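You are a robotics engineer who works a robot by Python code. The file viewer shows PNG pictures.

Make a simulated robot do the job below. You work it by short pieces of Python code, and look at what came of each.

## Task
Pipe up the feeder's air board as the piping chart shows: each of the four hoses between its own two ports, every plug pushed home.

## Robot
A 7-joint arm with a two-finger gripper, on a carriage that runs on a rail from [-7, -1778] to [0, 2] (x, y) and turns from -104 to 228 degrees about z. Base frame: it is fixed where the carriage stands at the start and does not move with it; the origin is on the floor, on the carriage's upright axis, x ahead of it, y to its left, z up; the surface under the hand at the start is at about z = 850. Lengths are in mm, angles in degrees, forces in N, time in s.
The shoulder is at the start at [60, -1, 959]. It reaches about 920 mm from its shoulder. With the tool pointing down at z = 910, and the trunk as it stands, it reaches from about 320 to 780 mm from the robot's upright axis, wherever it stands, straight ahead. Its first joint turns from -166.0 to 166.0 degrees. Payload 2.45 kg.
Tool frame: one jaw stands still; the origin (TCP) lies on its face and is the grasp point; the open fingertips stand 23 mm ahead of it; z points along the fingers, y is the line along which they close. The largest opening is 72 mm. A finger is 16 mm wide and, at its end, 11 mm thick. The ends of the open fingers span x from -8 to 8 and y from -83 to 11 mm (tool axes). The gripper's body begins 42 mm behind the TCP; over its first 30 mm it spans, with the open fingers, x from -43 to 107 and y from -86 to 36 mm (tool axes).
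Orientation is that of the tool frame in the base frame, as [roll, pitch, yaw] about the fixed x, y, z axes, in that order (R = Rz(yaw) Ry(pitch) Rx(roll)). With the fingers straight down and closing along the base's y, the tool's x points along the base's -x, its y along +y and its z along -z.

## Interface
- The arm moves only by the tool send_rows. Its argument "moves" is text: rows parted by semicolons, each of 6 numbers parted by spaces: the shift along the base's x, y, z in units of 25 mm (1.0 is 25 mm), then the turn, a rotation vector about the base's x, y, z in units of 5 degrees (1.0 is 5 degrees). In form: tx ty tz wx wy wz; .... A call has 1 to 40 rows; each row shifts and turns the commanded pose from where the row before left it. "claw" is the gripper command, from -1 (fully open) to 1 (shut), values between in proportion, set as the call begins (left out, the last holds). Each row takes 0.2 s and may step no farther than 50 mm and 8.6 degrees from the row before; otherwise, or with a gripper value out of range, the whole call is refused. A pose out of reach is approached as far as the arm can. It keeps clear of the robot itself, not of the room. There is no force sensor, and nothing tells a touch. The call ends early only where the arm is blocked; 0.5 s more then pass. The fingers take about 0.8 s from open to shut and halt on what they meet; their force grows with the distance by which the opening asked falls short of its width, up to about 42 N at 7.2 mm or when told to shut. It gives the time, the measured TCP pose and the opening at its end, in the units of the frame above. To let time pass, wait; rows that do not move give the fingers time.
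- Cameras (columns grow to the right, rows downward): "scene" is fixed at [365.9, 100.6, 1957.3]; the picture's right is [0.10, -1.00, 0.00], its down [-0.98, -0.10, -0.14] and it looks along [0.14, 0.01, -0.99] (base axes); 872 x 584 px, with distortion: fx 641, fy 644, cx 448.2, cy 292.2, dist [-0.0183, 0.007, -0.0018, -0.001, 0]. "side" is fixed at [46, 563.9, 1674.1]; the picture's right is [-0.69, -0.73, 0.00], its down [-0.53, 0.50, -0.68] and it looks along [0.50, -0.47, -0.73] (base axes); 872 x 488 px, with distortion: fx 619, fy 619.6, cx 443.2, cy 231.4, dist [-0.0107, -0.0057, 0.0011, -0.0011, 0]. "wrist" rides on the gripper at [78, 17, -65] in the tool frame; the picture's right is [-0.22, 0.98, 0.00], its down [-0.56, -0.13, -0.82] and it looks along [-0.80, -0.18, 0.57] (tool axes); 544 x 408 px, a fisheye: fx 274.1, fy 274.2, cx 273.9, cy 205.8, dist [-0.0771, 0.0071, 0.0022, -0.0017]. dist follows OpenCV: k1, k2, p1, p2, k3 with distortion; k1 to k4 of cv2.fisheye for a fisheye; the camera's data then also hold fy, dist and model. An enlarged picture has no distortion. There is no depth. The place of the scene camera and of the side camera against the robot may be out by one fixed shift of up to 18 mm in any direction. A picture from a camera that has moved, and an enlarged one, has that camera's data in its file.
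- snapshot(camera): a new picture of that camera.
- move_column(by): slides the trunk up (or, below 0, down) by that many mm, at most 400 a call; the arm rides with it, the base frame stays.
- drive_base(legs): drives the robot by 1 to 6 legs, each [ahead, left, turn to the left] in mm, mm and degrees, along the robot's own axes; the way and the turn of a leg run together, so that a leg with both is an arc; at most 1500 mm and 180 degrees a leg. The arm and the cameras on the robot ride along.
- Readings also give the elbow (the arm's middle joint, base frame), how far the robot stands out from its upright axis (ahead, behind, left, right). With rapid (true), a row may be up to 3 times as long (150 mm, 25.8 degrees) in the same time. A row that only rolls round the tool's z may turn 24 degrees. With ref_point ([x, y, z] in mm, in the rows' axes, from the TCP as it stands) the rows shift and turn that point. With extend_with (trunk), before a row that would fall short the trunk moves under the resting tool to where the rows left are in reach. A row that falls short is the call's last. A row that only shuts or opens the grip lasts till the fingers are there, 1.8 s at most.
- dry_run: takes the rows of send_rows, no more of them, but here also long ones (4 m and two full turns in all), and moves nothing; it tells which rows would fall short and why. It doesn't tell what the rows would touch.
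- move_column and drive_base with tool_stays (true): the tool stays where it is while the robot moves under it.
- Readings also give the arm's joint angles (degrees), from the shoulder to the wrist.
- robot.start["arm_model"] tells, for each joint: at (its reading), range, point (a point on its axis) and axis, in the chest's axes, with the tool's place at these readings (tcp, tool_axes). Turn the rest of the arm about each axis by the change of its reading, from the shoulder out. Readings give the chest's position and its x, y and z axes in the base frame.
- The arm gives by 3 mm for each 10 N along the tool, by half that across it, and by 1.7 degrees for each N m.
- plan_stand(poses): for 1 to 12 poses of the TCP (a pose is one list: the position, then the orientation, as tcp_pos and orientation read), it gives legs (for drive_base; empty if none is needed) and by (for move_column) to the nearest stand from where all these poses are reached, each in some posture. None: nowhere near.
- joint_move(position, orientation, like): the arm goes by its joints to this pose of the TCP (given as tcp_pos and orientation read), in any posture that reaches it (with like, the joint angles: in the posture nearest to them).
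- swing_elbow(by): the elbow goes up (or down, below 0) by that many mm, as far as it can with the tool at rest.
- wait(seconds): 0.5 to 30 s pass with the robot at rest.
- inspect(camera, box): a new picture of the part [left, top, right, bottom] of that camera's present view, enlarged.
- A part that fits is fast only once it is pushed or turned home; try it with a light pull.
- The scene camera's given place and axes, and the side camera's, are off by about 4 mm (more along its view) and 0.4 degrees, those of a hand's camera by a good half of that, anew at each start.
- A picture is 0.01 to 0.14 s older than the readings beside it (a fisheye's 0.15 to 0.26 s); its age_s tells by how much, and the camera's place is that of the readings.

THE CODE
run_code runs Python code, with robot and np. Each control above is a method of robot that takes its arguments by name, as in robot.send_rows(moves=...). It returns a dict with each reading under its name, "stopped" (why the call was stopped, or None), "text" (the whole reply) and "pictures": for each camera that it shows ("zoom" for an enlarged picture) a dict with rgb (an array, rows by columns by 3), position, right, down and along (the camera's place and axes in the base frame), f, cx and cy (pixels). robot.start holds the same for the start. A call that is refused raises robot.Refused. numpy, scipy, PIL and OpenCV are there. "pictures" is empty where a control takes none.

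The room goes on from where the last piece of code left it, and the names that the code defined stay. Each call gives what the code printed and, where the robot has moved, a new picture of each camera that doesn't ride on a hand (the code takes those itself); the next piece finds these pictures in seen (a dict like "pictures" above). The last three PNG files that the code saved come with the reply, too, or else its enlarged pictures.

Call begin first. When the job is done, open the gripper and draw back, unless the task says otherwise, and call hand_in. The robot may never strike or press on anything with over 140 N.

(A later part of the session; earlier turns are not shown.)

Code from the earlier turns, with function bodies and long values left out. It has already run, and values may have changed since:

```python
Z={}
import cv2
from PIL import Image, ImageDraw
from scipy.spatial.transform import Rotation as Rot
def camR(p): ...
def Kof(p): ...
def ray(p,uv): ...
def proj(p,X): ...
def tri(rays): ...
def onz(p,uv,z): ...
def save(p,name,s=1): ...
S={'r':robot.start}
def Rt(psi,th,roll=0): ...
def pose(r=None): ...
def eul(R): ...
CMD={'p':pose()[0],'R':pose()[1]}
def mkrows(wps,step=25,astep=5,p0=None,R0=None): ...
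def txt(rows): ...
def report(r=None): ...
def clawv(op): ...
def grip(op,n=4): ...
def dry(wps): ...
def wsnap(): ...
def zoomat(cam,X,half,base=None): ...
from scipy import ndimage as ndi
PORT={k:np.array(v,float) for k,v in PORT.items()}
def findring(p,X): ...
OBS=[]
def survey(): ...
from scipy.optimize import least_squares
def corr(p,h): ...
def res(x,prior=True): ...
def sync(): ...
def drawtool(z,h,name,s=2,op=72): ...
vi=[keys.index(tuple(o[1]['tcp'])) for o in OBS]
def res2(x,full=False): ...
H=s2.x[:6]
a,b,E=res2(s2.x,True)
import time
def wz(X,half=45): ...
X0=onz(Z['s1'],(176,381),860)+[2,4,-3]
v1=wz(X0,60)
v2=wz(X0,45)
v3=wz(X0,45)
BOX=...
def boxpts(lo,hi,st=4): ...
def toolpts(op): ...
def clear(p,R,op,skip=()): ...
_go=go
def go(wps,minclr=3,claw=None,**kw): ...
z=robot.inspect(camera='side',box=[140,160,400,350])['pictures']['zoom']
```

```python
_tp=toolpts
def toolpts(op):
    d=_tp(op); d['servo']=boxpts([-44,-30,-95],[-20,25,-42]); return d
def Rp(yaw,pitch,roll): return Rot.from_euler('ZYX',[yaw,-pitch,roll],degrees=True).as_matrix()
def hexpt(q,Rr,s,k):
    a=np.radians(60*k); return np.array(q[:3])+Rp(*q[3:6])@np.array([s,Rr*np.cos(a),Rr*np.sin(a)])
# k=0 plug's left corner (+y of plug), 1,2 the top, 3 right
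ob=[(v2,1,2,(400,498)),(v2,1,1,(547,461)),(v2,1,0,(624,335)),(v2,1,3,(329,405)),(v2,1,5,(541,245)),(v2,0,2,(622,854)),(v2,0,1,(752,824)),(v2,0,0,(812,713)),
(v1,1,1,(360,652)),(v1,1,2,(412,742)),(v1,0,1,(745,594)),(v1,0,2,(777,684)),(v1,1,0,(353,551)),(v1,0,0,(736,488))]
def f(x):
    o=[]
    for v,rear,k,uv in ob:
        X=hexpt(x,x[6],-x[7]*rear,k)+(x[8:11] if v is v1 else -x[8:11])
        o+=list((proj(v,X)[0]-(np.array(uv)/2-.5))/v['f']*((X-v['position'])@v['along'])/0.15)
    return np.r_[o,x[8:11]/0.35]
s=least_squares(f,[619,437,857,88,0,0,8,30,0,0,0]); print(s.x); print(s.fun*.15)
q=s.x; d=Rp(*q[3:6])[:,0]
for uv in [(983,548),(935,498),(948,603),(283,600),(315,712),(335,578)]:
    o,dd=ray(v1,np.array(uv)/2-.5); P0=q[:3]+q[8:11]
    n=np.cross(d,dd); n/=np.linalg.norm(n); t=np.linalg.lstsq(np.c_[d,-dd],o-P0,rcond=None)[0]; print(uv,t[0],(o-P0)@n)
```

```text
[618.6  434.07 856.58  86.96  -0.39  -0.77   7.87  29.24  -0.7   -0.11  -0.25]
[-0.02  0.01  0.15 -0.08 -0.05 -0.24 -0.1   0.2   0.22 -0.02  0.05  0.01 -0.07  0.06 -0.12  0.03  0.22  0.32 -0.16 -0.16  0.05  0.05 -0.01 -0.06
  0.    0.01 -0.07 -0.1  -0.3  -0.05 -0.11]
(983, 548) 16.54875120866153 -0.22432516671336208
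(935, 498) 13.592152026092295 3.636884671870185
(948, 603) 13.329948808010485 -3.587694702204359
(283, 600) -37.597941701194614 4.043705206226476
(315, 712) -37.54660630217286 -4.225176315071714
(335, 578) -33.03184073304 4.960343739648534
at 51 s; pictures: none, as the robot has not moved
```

```python
TH=15; ZT=850.0
def settle(p,R,n=3,tol=0.7,**kw):
    p=np.array(p,float)
    for i in range(n):
        m,Rm=pose(); e=p-m; er=Rot.from_matrix(R@Rm.T).as_rotvec()
        if np.abs(e).max()<tol and np.degrees(np.linalg.norm(er))<0.4: break
        go([(CMD['p']+0.8*e,Rot.from_rotvec(0.7*er).as_matrix()@CMD['R'])],quiet=True,**kw)
    m,Rm=pose(); print('settled',m,'err',m-p,np.degrees(Rot.from_matrix(Rm@R.T).as_rotvec()),'open',S['r']['opening'])
def grasp_pose(front,yaw,gap,up=0,th=TH,s=-16,low=1.0):
    R=Rt(yaw,th); d=np.array([np.cos(np.radians(yaw)),np.sin(np.radians(yaw)),0])
    c=np.array([front[0],front[1],ZT+7])+s*d
    t=np.radians(th); zt=23-(7-low-8*np.sin(t))/np.cos(t)
    return c-R@np.array([0,-8.1-gap,zt])+[0,0,up],R
fr=q[:3].copy(); yaw=q[3]
for th in (15,20):
    p,R=grasp_pose(fr,yaw,3,th=th); print(p,clear(p,R,30))
    pi=PORT['OUT']+[-16+4,0,0]-Rt(0,th)@np.array([0,-7.5,19])
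    print(dry([(p+[0,0,30],R),(p,R),(p+[0,0,40],R),(pi-[50,0,0],Rt(0,th)),(pi,Rt(0,th))]),clear(pi,Rt(0,th),25))
```

```text
[606.41 413.79 875.29] [(1.0, 'fm', 'table'), (1.0, 'fs', 'table'), (10.1, 'body', 'filter')]
every row is in reach [(3.2, 'fs', 'pOUT'), (4.4, 'servo', 'knob'), (6.8, 'back', 'knob')]
[606.31 412.01 875.35] [(1.0, 'fm', 'table'), (1.0, 'fs', 'table'), (10.4, 'body', 'filter')]
every row is in reach [(3.1, 'fs', 'pOUT'), (7.2, 'fm', 'pOUT'), (10.6, 'servo', 'knob')]
at 51 s; pictures: scene, side
```

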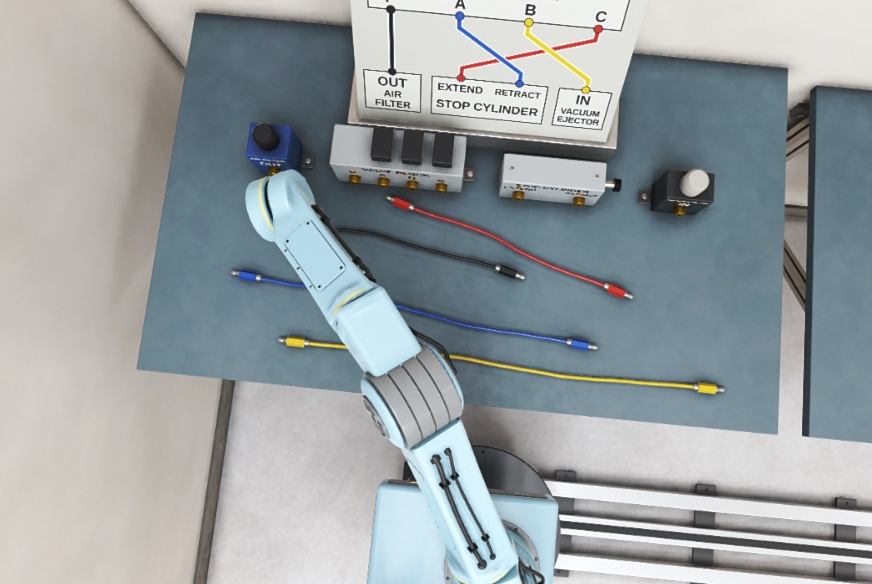

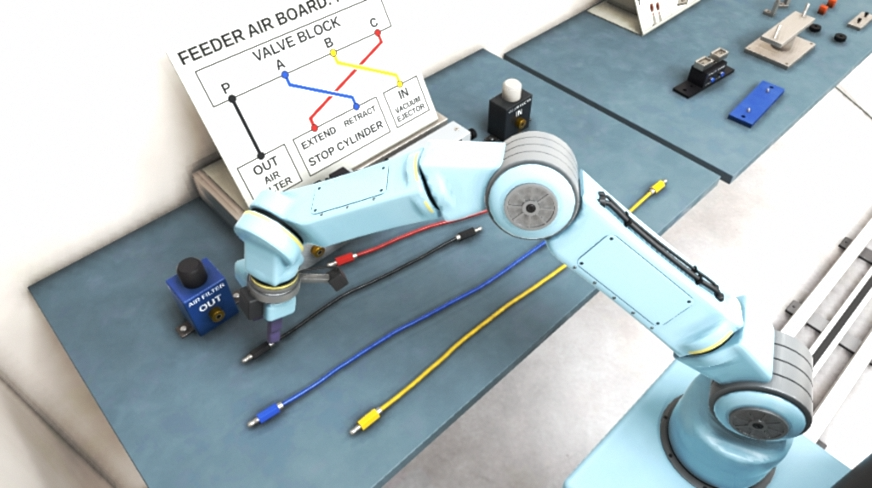

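```python
TH=18
def plugwire(q):
    Rr=8.0; L=29.6; segs=[]
    for k in range(6):
        segs+=[(hexpt(q,Rr,0,k),hexpt(q,Rr,0,k+1)),(hexpt(q,Rr,-L,k),hexpt(q,Rr,-L,k+1)),(hexpt(q,Rr,0,k),hexpt(q,Rr,-L,k))]
    for s_,r_ in ((13.5,3.6),(16.3,1.9),(-37.6,4.9),(-29.6,4.9)):
        for k in np.arange(0,6,.25): segs.append((hexpt(q,r_,s_,k),hexpt(q,r_,s_,k+.25)))
    return segs
def overlay(v,name,qs=(),ports=(),s=2):
    im=Image.fromarray(v['rgb']).resize((v['rgb'].shape[1]*s,v['rgb'].shape[0]*s),Image.LANCZOS); d=ImageDraw.Draw(im)
    for q_ in qs:
        for a,b in plugwire(q_): d.line([tuple(u) for u in (proj(v,[a,b])+.5)*s],fill='lime')
    for X in ports:
        for r_ in (4.7,11):
            a=np.linspace(0,2*np.pi,40); d.line([tuple(u) for u in (proj(v,X+r_*np.c_[0*a,np.cos(a),np.sin(a)])+.5)*s],fill='magenta')
    im.save(name)
grip(30)
p,R=grasp_pose(fr,yaw,4,th=TH)
go([(p+[0,0,40],R),(p+[0,0,6],R)],step=10); settle(p+[0,0,6],R)
v=wz(fr-15*Rp(yaw,0,0)[:,0],60); overlay(v,'a.png',[q])
```

```text
t 51.7 tcp [588.4 400.1 928.1] err [-1.6  0.1 -1.9] rerr [ 0.03  0.29 -0.12] open 30.2 j [-24.3, 48.4, 19.1, 67.8, -21.2, 65.3, -65.0] stop None
t 53.5 tcp [603.1 413.2 880.2] err [-2.25  0.42 -1.15] rerr [ 0.19 -0.11 -0.29] open 30.2 j [-23.3, 53.9, 21.0, 66.5, -19.1, 58.6, -66.2] stop None
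settled [604.9 411.  881.8] err [-0.45 -1.78  0.45] [-0.08  0.29 -0.07] open 30.2
at 55 s; pictures: scene, side, a.png
```

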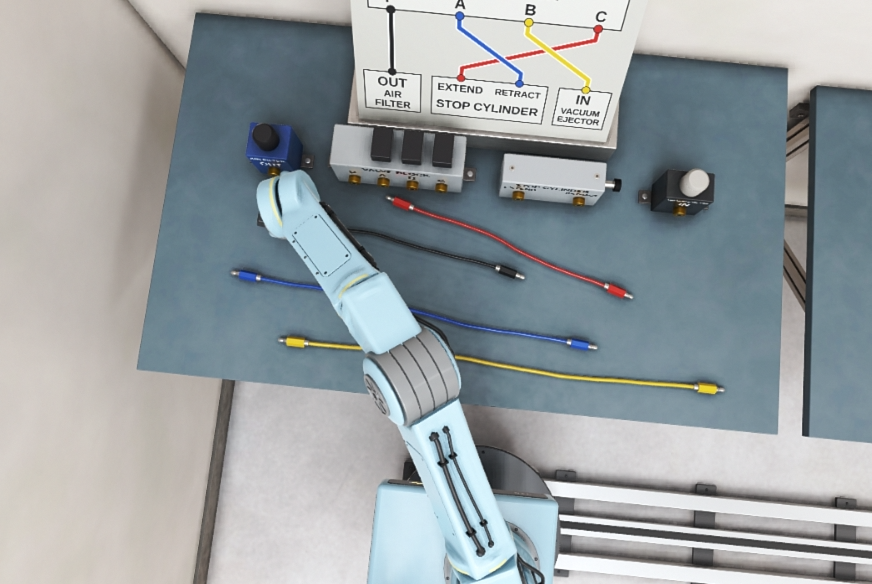

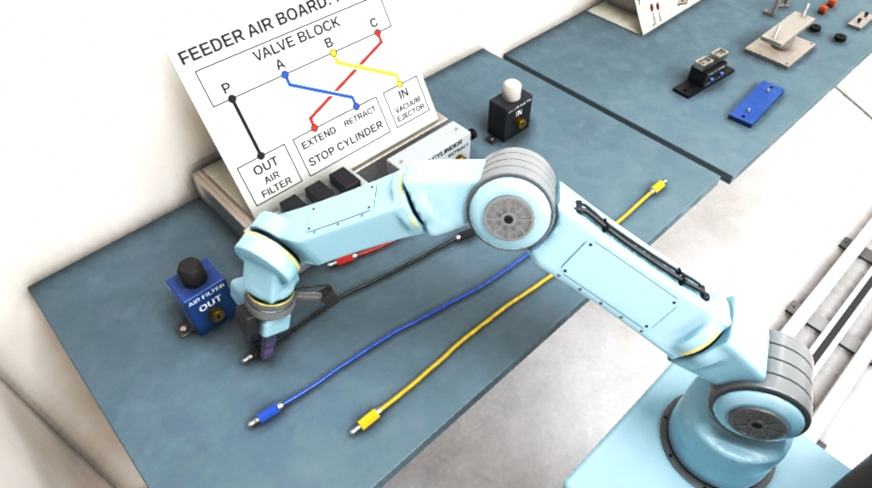

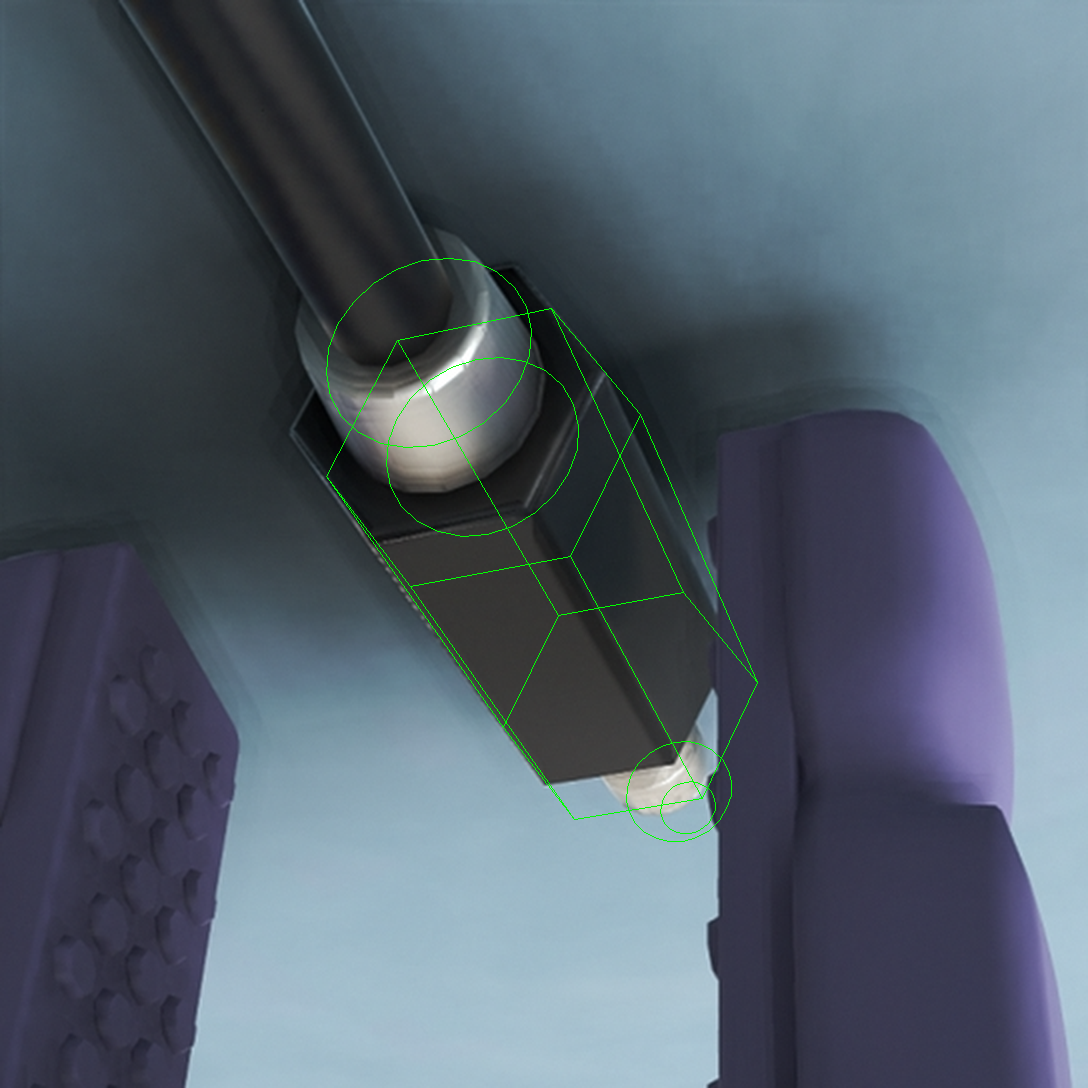

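```python
from scipy.optimize import minimize
RH,LH=8.0,29.6
def model_samples(q,v,op):
    Rq=Rp(*q[3:6]); cam=(v['position']-q[:3])@Rq
    hv=lambda s,k,r=RH: np.array([s,r*np.cos(np.radians(60*k)),r*np.sin(np.radians(60*k))])
    vis=[(cam-hv(0,k))@hv(0,k+.5,1)>0 for k in range(6)]
    P=[];T=[]
    def add(a,b,n):
        for t in np.linspace(.1,.9,n): P.append(a+(b-a)*t); T.append((b-a)/np.linalg.norm(b-a))
    for k in range(6):
        if vis[k] or vis[k-1]: add(hv(0,k),hv(-LH,k),14)
        if vis[k] or cam[0]>0: add(hv(0,k),hv(0,k+1),10)
        if vis[k] or cam[0]<-LH: add(hv(-LH,k),hv(-LH,k+1),10)
    a0=np.degrees(np.arctan2(cam[2],cam[1]))/60
    for r,s0,s1 in ((4.95,-37,-LH),(3.6,8,13.5)):
        da=np.degrees(np.arccos(r/np.hypot(cam[1],cam[2])))/60
        for sg in (-1,1): add(hv(s0,a0+sg*da,r),hv(s1,a0+sg*da,r),6)
    if cam[0]<-LH:
        for k in np.arange(a0-1.2,a0+1.2,.2): add(hv(-LH,k,4.95),hv(-LH,k+.2,4.95),1)
    for k in np.arange(a0-1.2,a0+1.2,.3): add(hv(13.5,k,3.6),hv(13.5,k+.3,3.6),1)
    P=np.array(P);T=np.array(T); D=cam-P; D/=np.linalg.norm(D,axis=1)[:,None]
    ts=np.arange(1.0,60,0.5); X=P[:,None]+D[:,None]*ts[None,:,None]; rr=np.hypot(X[...,1],X[...,2]); s=X[...,0]
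    occ=((rr<4.6)&(s<-LH)&(s>-38))|((rr<3.2)&(s<-LH))|((rr<6.7)&(s<-.3)&(s>-LH+.3))
    Xt=(X@Rq.T+q[:3]-v['tcp'])@v['R']
    occ|=(abs(Xt[...,0])<8.6)&(Xt[...,2]<23.5)&(((Xt[...,1]>-.7)&(Xt[...,1]<14))|((Xt[...,1]<-op+.3)&(Xt[...,1]>-op-14)))
    m=~occ.any(1); return P[m],T[m]
def fitplug(v,q0,op,sig=(3,3,3,4,3,10),coarse=True):
    lab=cv2.cvtColor(v['rgb'],cv2.COLOR_RGB2LAB).astype(np.float32); q0=np.array(q0[:6],float); sig=np.array(sig,float)
    def mk(sg):
        gx=np.stack([ndi.gaussian_filter(lab[...,c],sg,order=(0,1)) for c in range(3)],-1); gy=np.stack([ndi.gaussian_filter(lab[...,c],sg,order=(1,0)) for c in range(3)],-1)
        return [(gx*gx).sum(-1)*sg**2,(gx*gy).sum(-1)*sg**2,(gy*gy).sum(-1)*sg**2]
    def score(q,P,T,G):
        Rq=Rp(*q[3:6]); a=proj(v,P@Rq.T+q[:3]); b=proj(v,(P+.2*T)@Rq.T+q[:3]); t=b-a; t/=np.linalg.norm(t,axis=1)[:,None]; nx,ny=-t[:,1],t[:,0]
        g=[ndi.map_coordinates(x,[a[:,1],a[:,0]],order=1) for x in G]
        e=np.sqrt(np.maximum(g[0]*nx*nx+2*g[1]*nx*ny+g[2]*ny*ny,0)); e2=np.sqrt(np.maximum(g[2]*nx*nx-2*g[1]*nx*ny+g[0]*ny*ny,0)); e=np.maximum(e-e2,0)
        return (e/(e+5)).mean()-0.004*(((q-q0)/sig)**2).sum()
    cands=[q0]; P,T=model_samples(q0,v,op)
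    if coarse:
        G=mk(4); c=[]
        for ro in ((0,) if sig[5]<12 else (-30,-20,-10,0,10,20,30)):
            qq=q0+[0,0,0,0,0,ro]; P,T=model_samples(qq,v,op)
            for i in np.arange(-6,6.1,.75):
                for j in np.arange(-6,6.1,.75):
                    x=qq.copy(); x[:3]+=i*v['right']+j*v['down']; c.append((score(x,P,T,G),x))
        c.sort(key=lambda a:-a[0]); cands=[x for _,x in c[:4]]
    Gs=[mk(3),mk(1.8),mk(1.0)]; out=[]; sc=np.array([.5,.5,.5,1,1,3])
    for x in cands:
        for G in Gs:
            P,T=model_samples(x,v,op)
            r=minimize(lambda u:-score(x+u*sc,P,T,G),np.zeros(6),method='Nelder-Mead',options=dict(initial_simplex=np.r_[np.zeros((1,6)),np.eye(6)],xatol=.01,fatol=1e-4,maxfev=900)); x=x+r.x*sc
        out.append((-r.fun,x))
    out.sort(key=lambda a:-a[0]); return out[0][1],out[0][0]
def intool(q,v):
    Rq=Rp(*q[3:6]); return (q[:3]-v['tcp'])@v['R'],Rq[:,0]@v['R']
t0=time.time(); q1,sc_=fitplug(v,q,30); print(q1,sc_,time.time()-t0); overlay(v,'a.png',[q1]); print(intool(q1,v))
print(fitplug(v2,q,72),fitplug(v1,q,72))
```

```text
[620.13 434.17 854.1   87.57   0.42  -0.01] 0.5701913125970132 1.9682459831237793
(array([-14.31, -14.09,  33.66]), array([-0.95,  0.01,  0.3 ]))
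(array([619.83, 436.54, 855.01,  87.95,   0.72,   4.1 ]), np.float64(0.5199287522549971)) (array([618.92, 433.29, 854.72,  87.68,   0.08,   2.94]), np.float64(0.46246199532147764))
at 55 s; pictures: a.png
```

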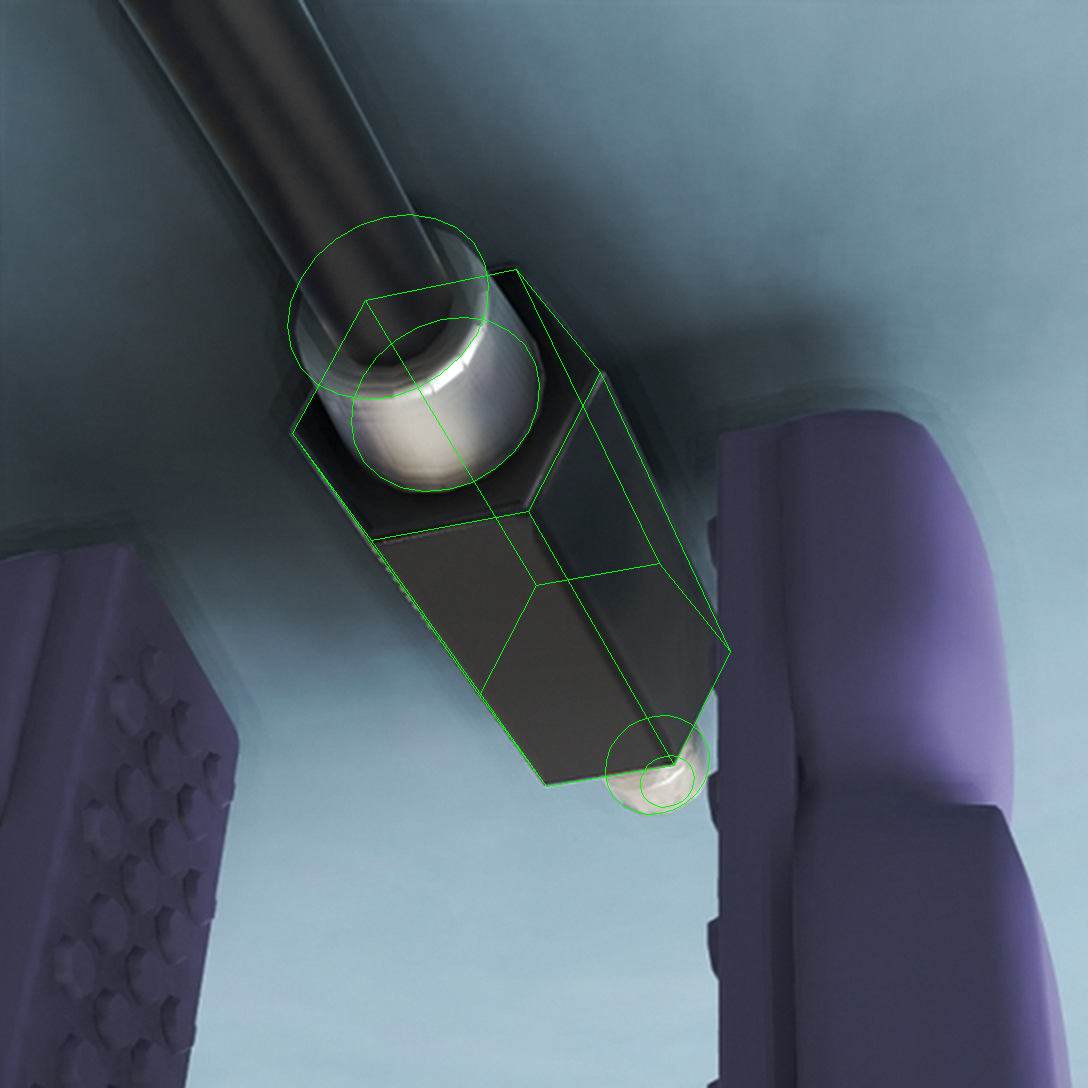

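```python
fits=[(v,q1),(v2,fitplug(v2,q,72)[0]),(v1,fitplug(v1,q,72)[0])]
A=[];b=[]
for vv,qq in fits:
    c=qq[:3]-15*Rp(*qq[3:6])[:,0]
    A.append(np.c_[np.eye(3),-(c-vv['position'])]); b.append(vv['position'])
x=np.linalg.lstsq(np.vstack(A),np.concatenate(b),rcond=None)[0]; print('centre,k',x,'%.3f'%x[3])
BOX['table']=([370,-480,700],[980,680,846])
def look(qg,op,name=None,coarse=True,sig=(3,3,3,4,3,10)):
    S['r']=robot.wait(seconds=0.5)
    v=wz(qg[:3]-15*Rp(*qg[3:6])[:,0],55); qq,s_=fitplug(v,qg,op,sig=sig,coarse=coarse)
    if name: overlay(v,name,[qq])
    ft,dt=intool(qq,v); c=ft-15*dt; up=np.array([0,0,1.])@v['R']
    print('q',qq,'score %.2f'%s_,'centre_t',c,'dir_t',np.round(dt,3).tolist(),'axis above corner %.2f'%((c-[8,c[1],23])@up))
    return qq,v
yt=CMD['R'][:,1]
go([(CMD['p']-3.5*yt+[0,1,-6],CMD['R'])],step=3,minclr=-1); qq,v=look(q1,30)
for i in range(3):
    go([(CMD['p']+[0,0,-1.5],CMD['R'])],minclr=-2); qq,v=look(qq,30,'a.png')
```

```text
centre,k [618.57 419.26 855.3    0.99] 0.992
t 56.1 tcp [607.8 411.6 875.9] err [-1.9  -0.67 -0.12] rerr [0.05 0.25 0.04] open 30.2 j [-23.3, 54.9, 20.8, 65.0, -19.5, 59.6, -66.8] stop None
q [620.02 438.68 855.16  87.24   0.46   1.53] score 0.58 centre_t [ -5.76 -11.02  23.83] dir_t [-0.954, 0.006, 0.3] axis above corner 3.44
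t 57.0 tcp [607.6 412.8 875.3] err [-2.1   0.53  0.78] rerr [ 0.06  0.35 -0.03] open 30.2 j [-23.4, 55.0, 20.8, 64.9, -19.5, 59.6, -66.7] stop None
q [619.53 437.49 855.34  87.41   0.54   2.18] score 0.55 centre_t [ -3.64 -10.77  22.26] dir_t [-0.954, 0.01, 0.298] axis above corner 4.28
t 57.8 tcp [607.7 412.8 875.3] err [-2.    0.53  2.28] rerr [0.15 0.25 0.04] open 30.2 j [-23.4, 55.0, 20.8, 65.0, -19.5, 59.5, -66.7] stop None
q [619.48 437.38 855.33  87.45   0.55   2.64] score 0.57 centre_t [ -3.56 -10.62  22.2 ] dir_t [-0.954, 0.012, 0.298] axis above corner 4.32
t 58.7 tcp [607.6 412.7 875.2] err [-2.1   0.43  3.68] rerr [0.15 0.15 0.01] open 30.2 j [-23.4, 55.0, 20.8, 65.0, -19.4, 59.3, -66.7] stop None
q [621.43 438.19 855.29  87.3    0.71   1.74] score 0.48 centre_t [ -4.44 -12.48  22.55] dir_t [-0.955, 0.006, 0.297] axis above corner 4.27
at 59 s; pictures: scene, side, a.png
```

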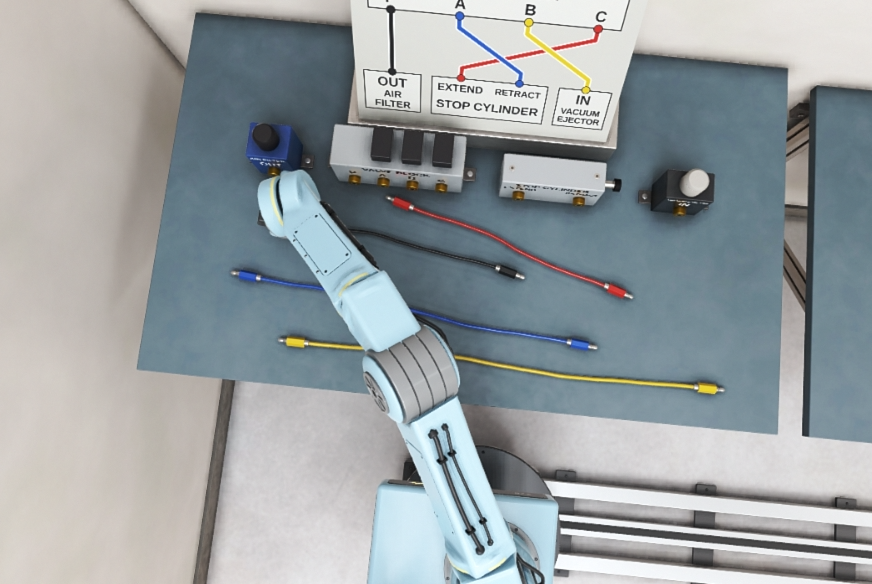

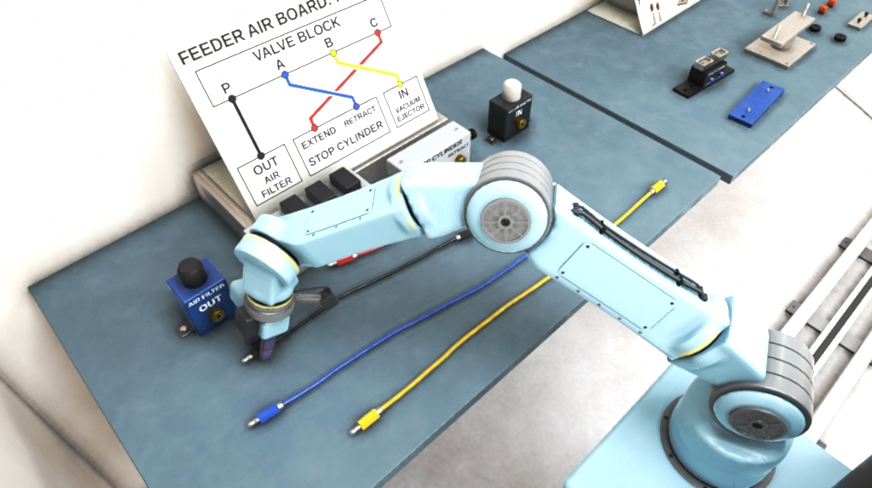

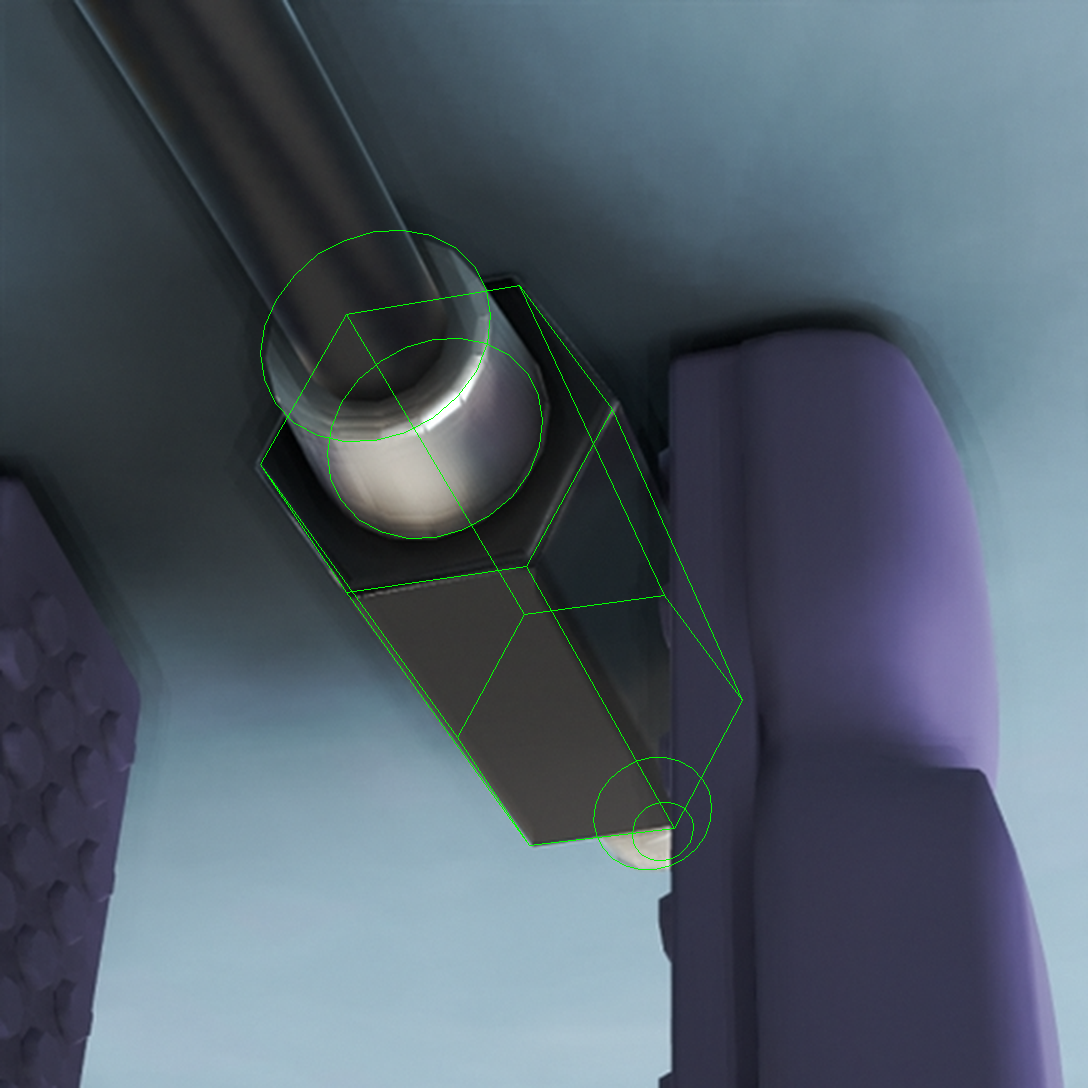

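```python
go([(CMD['p']+[0,0,4.5],CMD['R'])],minclr=-2)
Xr=onz(Z['s1'],(576,311),862)+[2,4,-3]; print(Xr)
RV=[]
for (k,z,uv,e),i in zip(OBS,vi):
    c=corr(z,H); u=proj(c,Xr)[0]; s_=c['f']/np.linalg.norm(Xr-c['position'])*17
    if s_<u[0]<544-s_ and s_*.5<u[1]<544-s_*.5:
        Re=Rot.from_rotvec(np.radians(E[i,3:])).as_matrix()
        c['position']=Re.T@(c['position']-z['tcp']-E[i,:3])+z['tcp']
        for a in ('right','down','along'): c[a]=Re.T@c[a]
        RV.append(c); print(len(RV)-1,k,z['tcp'],u,s_)
n=len(RV); sheet=np.zeros((544*((n+3)//4),544*4,3),np.uint8)
for i,c in enumerate(RV): sheet[544*(i//4):544*(i//4+1),544*(i%4):544*(i%4+1)]=c['rgb']
save(sheet,'a.png',.6)
```

```text
t 59.8 tcp [607.3 413.3 875.4] err [-2.4   1.03 -0.62] rerr [-0.15  0.27 -0.16] open 30.2 j [-23.4, 55.0, 20.8, 64.6, -19.6, 59.9, -66.9] stop None
[676.45 216.98 859.  ]
0 B [618.5  40.1 930.8] [280.75 173.09] 37.7769071095123
1 A [618.3  88.3 928.8] [146.61 100.8 ] 78.58744912678645
2 B [618.3  88.3 928.8] [398.28  89.43] 94.02402479223107
3 A [620.1 330.  929.6] [123.33  92.15] 99.33777024337344
4 A [617.4 379.5 930.1] [239.77 158.39] 44.403613858152056
5 P [630.  468.1 925.1] [ 69.74 182.63] 44.93199129949398
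6 A [630.  468.1 925.1] [273.71 180.32] 34.68054320811231
7 P [631.6 468.  945.3] [ 82.62 198.47] 44.75484957642479
8 B [616.2 399.7 906.1] [392.1  131.18] 48.00712324025505
9 C [616.2 399.7 906.1] [502.37 140.45] 37.058354486353174
at 60 s; pictures: scene, side, a.png
```

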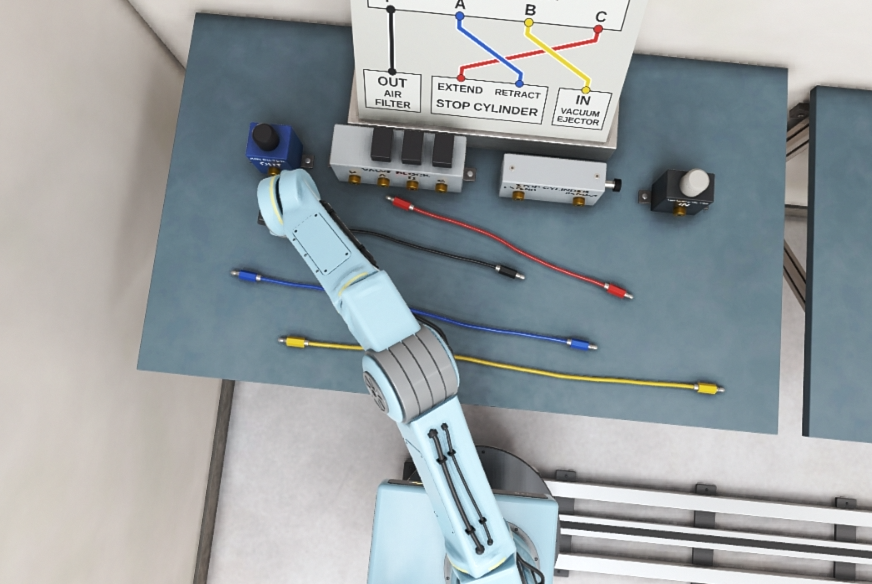

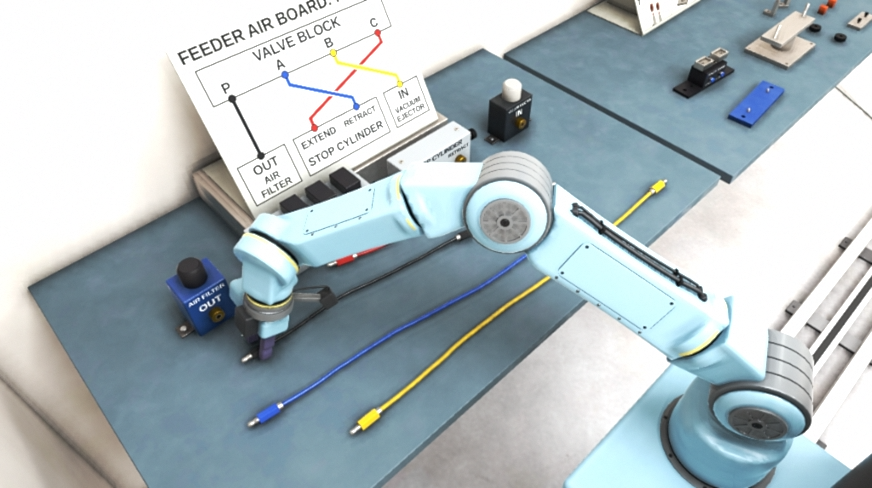

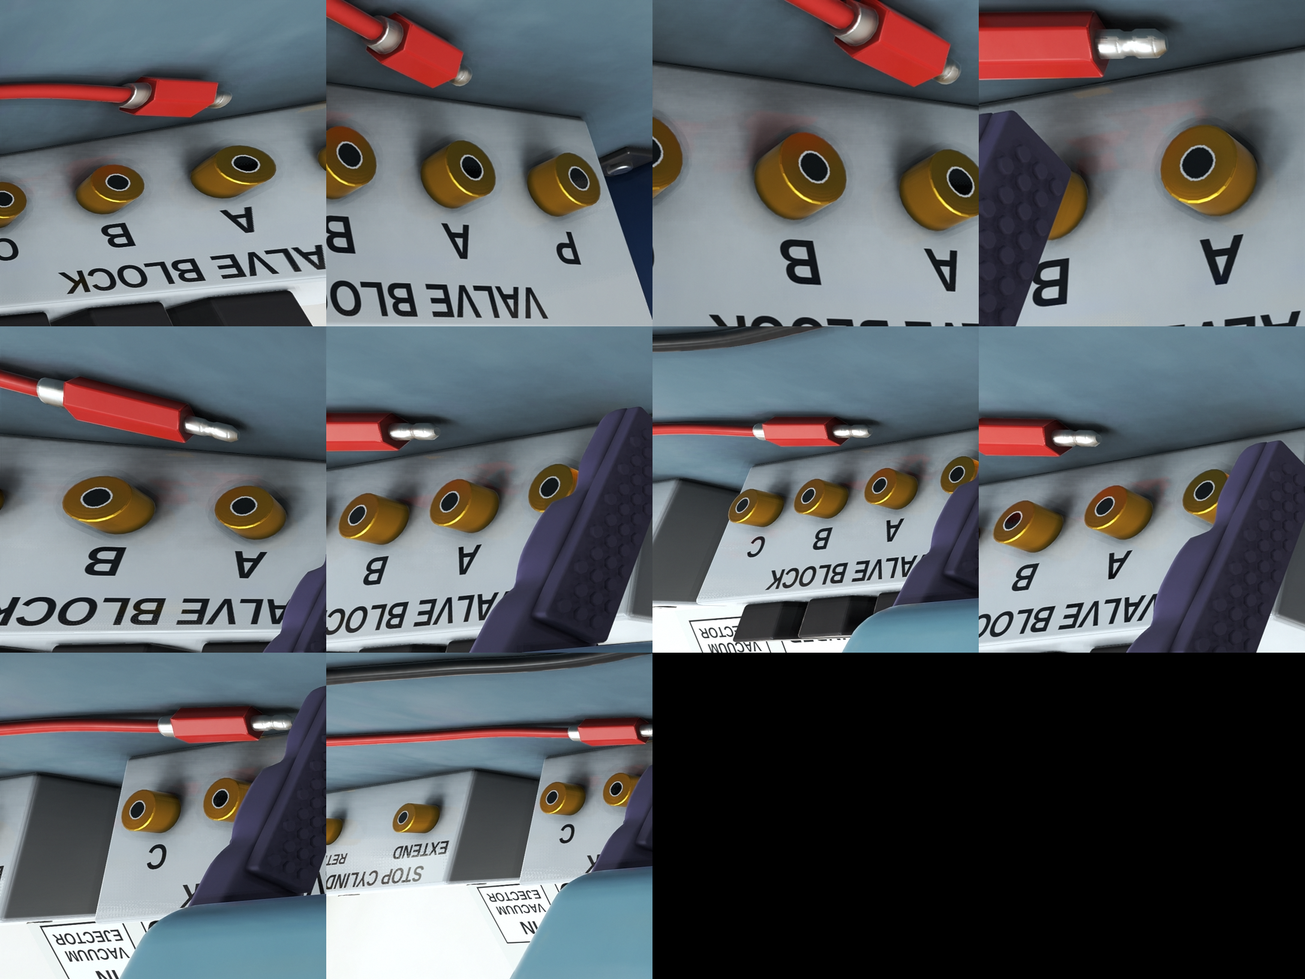

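```python
DIM=np.array([8.0,29.6,4.95,37.3,3.6,13.5])  # RH,LH,RF,LF,RT,ST
def mpoints(cam,D,camfix):
    RH,LH,RF,LF,RT,ST=D
    hv=lambda s,k,r=RH: np.array([s,r*np.cos(np.radians(60*k)),r*np.sin(np.radians(60*k))])
    nv=lambda k: np.array([0,np.cos(np.radians(60*k)),np.sin(np.radians(60*k))])
    vis=[camfix@nv(k+.5)>7 for k in range(6)]; P=[];T=[];W=[]
    def add(a,b,n,w=1):
        for t in (np.linspace(.15,.85,n) if n>1 else [.5]): P.append(a+(b-a)*t); T.append((b-a)/np.linalg.norm(b-a)); W.append(w)
    for k in range(6):
        if vis[k] or vis[k-1]: add(hv(0,k),hv(-LH,k),14,.4 if vis[k] and vis[k-1] else 1)
        if vis[k] or camfix[0]>0: add(hv(0,k),hv(0,k+1),10,.5 if vis[k] and camfix[0]>0 else 1)
        if vis[k] or camfix[0]<-30: add(hv(-LH,k),hv(-LH,k+1),10,.5 if vis[k] and camfix[0]<-30 else 1)
    a0=np.degrees(np.arctan2(camfix[2],camfix[1]))/60
    for r,s0,s1 in ((RF,-LF,-LH),(RT,9,ST),(RT,0,5)):
        da=np.degrees(np.arccos(r/np.hypot(camfix[1],camfix[2])))/60
        for sg in (-1,1): add(hv(s0,a0+sg*da,r),hv(s1,a0+sg*da,r),6)
    if camfix[0]<-30:
        for k in a0+np.arange(-1.2,1.2,.2): add(hv(-LH,k,RF),hv(-LH,k+.2,RF),1)
        for k in a0+np.arange(-1.2,1.2,.3): add(hv(ST,k,RT),hv(ST,k+.3,RT),1,1 if camfix[0]<-45 else 0)
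    return np.array(P),np.array(T),np.array(W)
def unocc(P,cam,q,v,op):
    Rq=Rp(*q[3:6]); D=cam-P; D/=np.linalg.norm(D,axis=1)[:,None]; ts=np.arange(1.0,260,0.5)
    X=P[:,None]+D[:,None]*ts[None,:,None]; rr=np.hypot(X[...,1],X[...,2]); s=X[...,0]; LH=DIM[1]
    occ=((rr<DIM[2]-.3)&(s<-LH)&(s>-38))|((rr<3.2)&(s<-LH)&(s>-70))|((rr<DIM[0]*.84)&(s<-.3)&(s>-LH+.3))|((rr<3.2)&(s>0)&(s<15))
    Xt=(X@Rq.T+q[:3]-v['tcp'])@v['R']
    occ|=(abs(Xt[...,0])<8.6)&(Xt[...,2]<23.5)&(((Xt[...,1]>-.9)&(Xt[...,1]<14))|((Xt[...,1]<-op+.5)&(Xt[...,1]>-op-14)))
    return ~occ.any(1)
def match(v,q,D,op,rng):
    if 'lab' not in v: v['lab']=ndi.gaussian_filter(cv2.cvtColor(v['rgb'],cv2.COLOR_RGB2LAB).astype(np.float32),(.8,.8,0))
    Rq=Rp(*q[3:6]); cam=(v['position']-q[:3])@Rq; P,T,W=mpoints(cam,D,cam); m=unocc(P,cam,q,v,op)
    a=proj(v,P@Rq.T+q[:3]); t=proj(v,(P+.2*T)@Rq.T+q[:3])-a; t/=np.linalg.norm(t,axis=1)[:,None]; n=np.c_[-t[:,1],t[:,0]]
    ppm=v['f']/((q[:3]-15*Rq[:,0]-v['position'])@v['along']); r=max(2,rng*ppm); o=np.arange(-r-1,r+1.01,.25)
    prof=0
    for dt in (-2,0,2):
        U=a[:,None]+n[:,None]*o[None,:,None]+t[:,None]*dt
        prof=prof+np.stack([ndi.map_coordinates(v['lab'][...,c],[U[...,1],U[...,0]],order=1,mode='nearest') for c in range(3)],-1)/3
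    g=np.linalg.norm(prof[:,8:]-prof[:,:-8],axis=-1); oo=o[4:-4]; j=(g*np.exp(-.5*(oo/r)**2)).argmax(1); gm=g[np.arange(len(j)),j]
    m&=(a>4).all(1)&(a<v['rgb'].shape[0]-4).all(1)&(j>0)&(j<len(oo)-1)
    return cam,a+n*oo[j][:,None],n,W*m*gm/(gm+8)/ppm
def refine(views,q0,ops,freeD=False,sig=(3,3,3,3,2,10),rngs=(1.2,.8,.6,.4,.3,.3),qp=None):
    q=np.array(q0[:6],float); D=DIM.copy(); qp=q.copy() if qp is None else np.array(qp[:6]); sig=np.array(sig,float)
    for rng in rngs:
        M=[match(v,q,D,op,rng) for v,op in zip(views,ops)]
        def f(x):
            o=[]; Dx=x[6:] if freeD else D
            for v,(cam,u,n,w) in zip(views,M):
                P=mpoints(cam,Dx,cam)[0]; e=((proj(v,P@Rp(*x[3:6]).T+x[:3])-u)*n).sum(1)*w/(.2*rng+.03); o.append(e/np.sqrt(np.sqrt(1+e*e)))
            return np.r_[np.concatenate(o),2*(x[:6]-qp)/sig,(Dx-DIM)/1.0]
        s=least_squares(f,np.r_[q,D] if freeD else q); q=s.x[:6]
        if freeD: D=s.x[6:]
    return q,D,np.sqrt(np.mean(s.fun**2))
def plugwire(q):
    Rr,L,RF,LF,RT,ST=DIM; segs=[]
    for k in range(6):
        segs+=[(hexpt(q,Rr,0,k),hexpt(q,Rr,0,k+1)),(hexpt(q,Rr,-L,k),hexpt(q,Rr,-L,k+1)),(hexpt(q,Rr,0,k),hexpt(q,Rr,-L,k))]
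    for s_,r_ in ((ST,RT),(16,1.9),(-LF,RF),(-L,RF)):
        for k in np.arange(0,6,.25): segs.append((hexpt(q,r_,s_,k),hexpt(q,r_,s_,k+.25)))
    return segs
a_=onz(Z['s1'],(548,300),862); b_=onz(Z['s1'],(615,328),862); yw=np.degrees(np.arctan2(*(a_-b_)[[1,0]]))
qr=np.r_[Xr+15*Rp(yw,0,0)[:,0],yw,0,0]; qr[2]=857
use=[RV[i] for i in (0,1,2,3,4,6,8)]
qr,_,e=refine(use,qr,[72]*7,rngs=(4,3,2,1.5,1)); print(qr,e)
qr,D,e=refine(use,qr,[72]*7,freeD=True); print(qr,D,e)
for i,n_ in zip((2,3,4),'abc'): overlay(RV[i],n_+'.png',[qr])
```

```text
[677.87 229.22 856.98  72.54   0.18  -1.84] 0.4981037615557365
[677.73 229.11 857.04  72.41  -0.03  -1.06] [ 7.89 29.37  4.85 37.3   3.5  14.02] 0.5757821529454241
at 60 s; pictures: a.png, b.png, c.png
```

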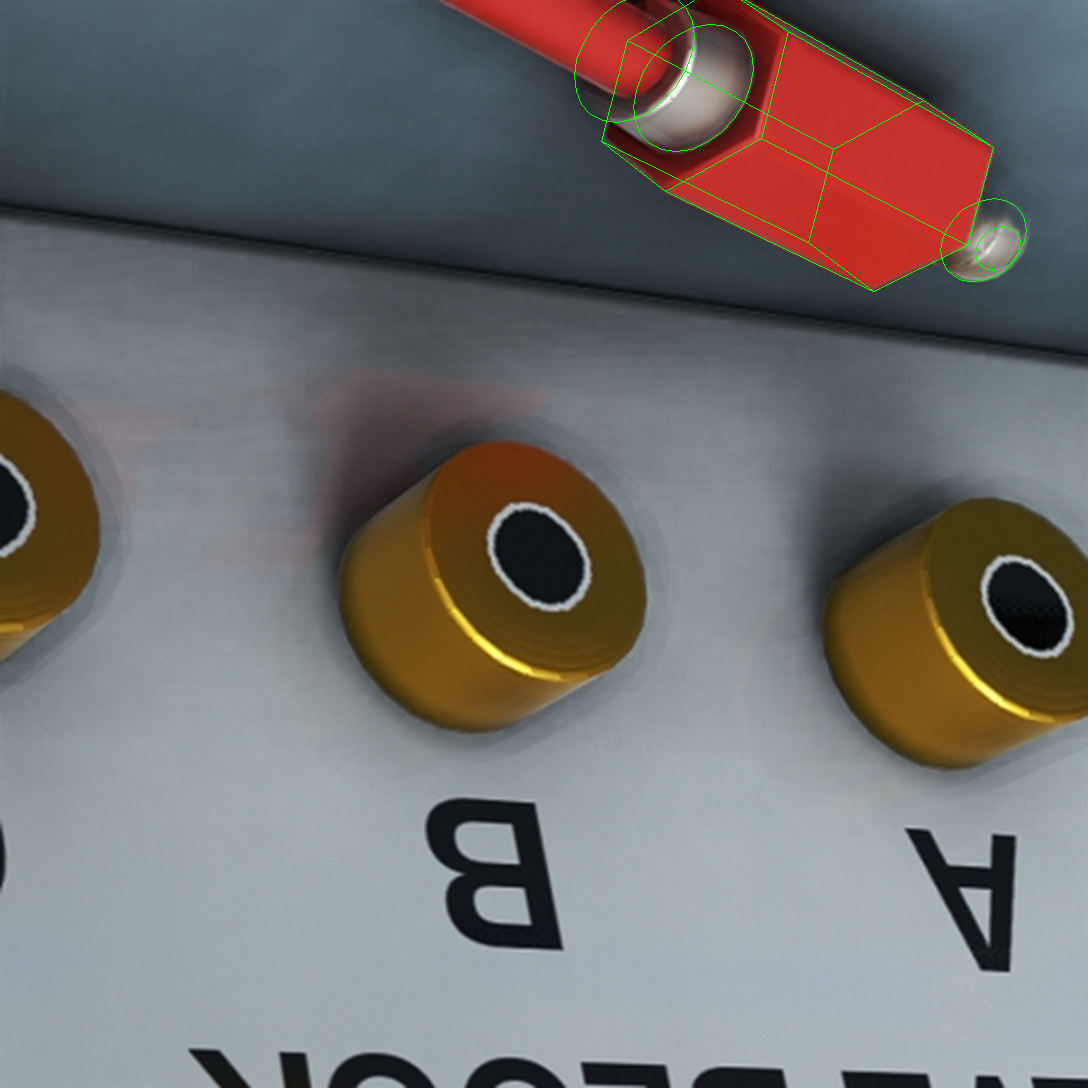

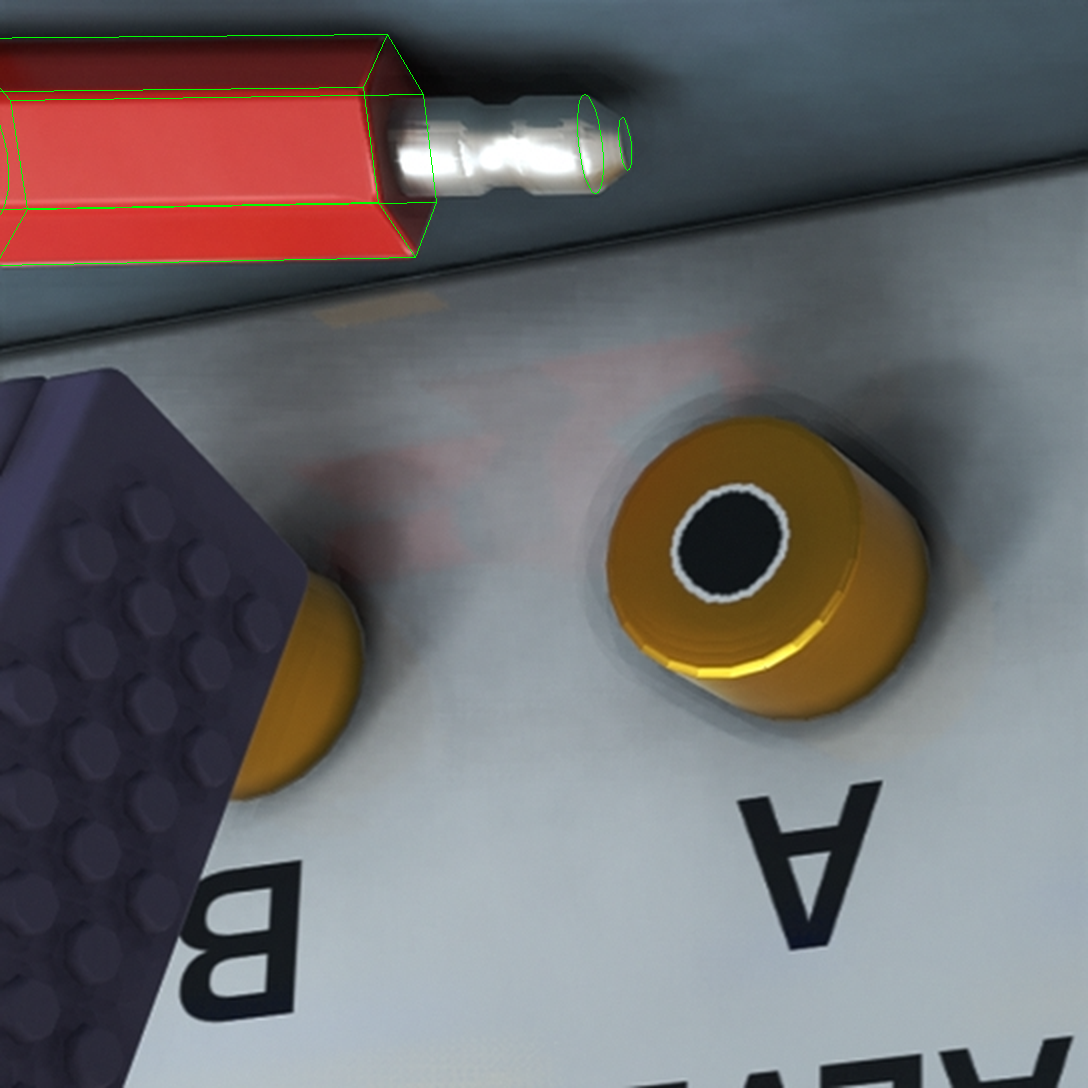

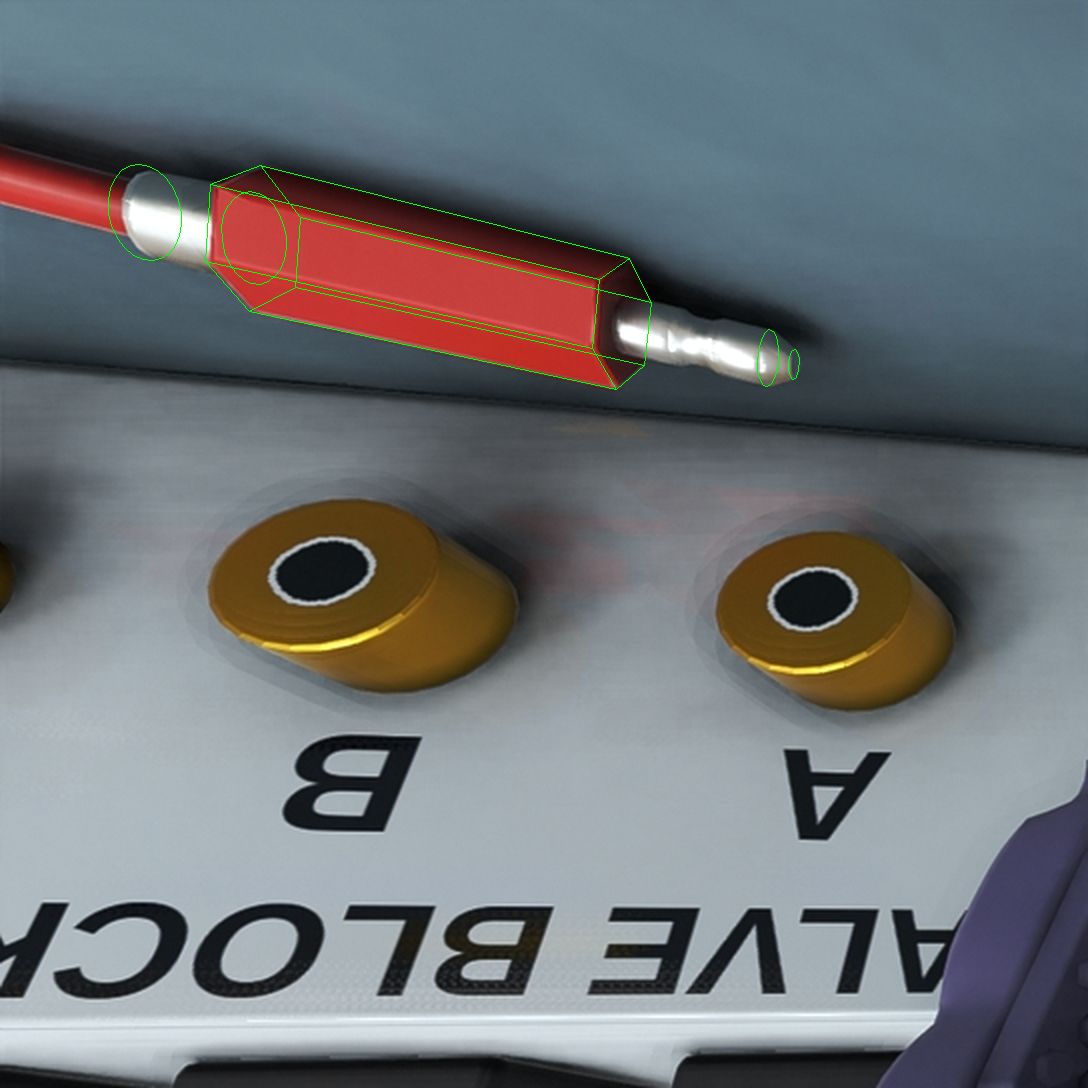

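```python
DIM=np.array([7.89,29.37,4.85,36.8,3.5,14.0]); RH,LH=DIM[:2]
def look(qg,op,name=None,coarse=True,sig=(3,3,3,4,3,10)):
    S['r']=robot.wait(seconds=0.5)
    v=wz(qg[:3]-15*Rp(*qg[3:6])[:,0],55); qq=np.array(qg[:6]); s_=0
    if coarse: qq,s_=fitplug(v,qg,op,sig=sig)
    qq,_,e=refine([v],qq,[op],sig=sig,qp=np.r_[qg[:5],qq[5]])
    if name: overlay(v,name,[qq])
    ft,dt=intool(qq,v); c=ft-15*dt; up=np.array([0,0,1.])@v['R']
    print('q',qq,'score %.2f e %.2f'%(s_,e),'centre_t',c,'dir_t',np.round(dt,3).tolist(),'axis above corner %.2f'%((c-[8,c[1],23])@up))
    return qq,v
for vv,_q in fits: print(refine([vv],_q,[30 if vv is fits[0][0] else 72])[::2])
qq,v=look(np.array([619.5,436,857,87.3,0,0]),30,'a.png')
```

```text
(array([619.59, 432.23, 855.05,  87.35,  -0.11,   0.19]), np.float64(0.47785484880432916))
(array([619.55, 435.62, 855.69,  87.66,   0.13,   3.36]), np.float64(0.511204485693333))
(array([617.65, 433.9 , 856.61,  87.85,   0.37,  -3.46]), np.float64(0.49227002035012124))
q [619.33 435.15 856.38  86.71  -0.14   1.51] score 0.56 e 0.47 centre_t [ -1.14 -10.93  20.78] dir_t [-0.952, -0.001, 0.306] axis above corner 4.89
at 60 s; pictures: scene, side, a.png
```

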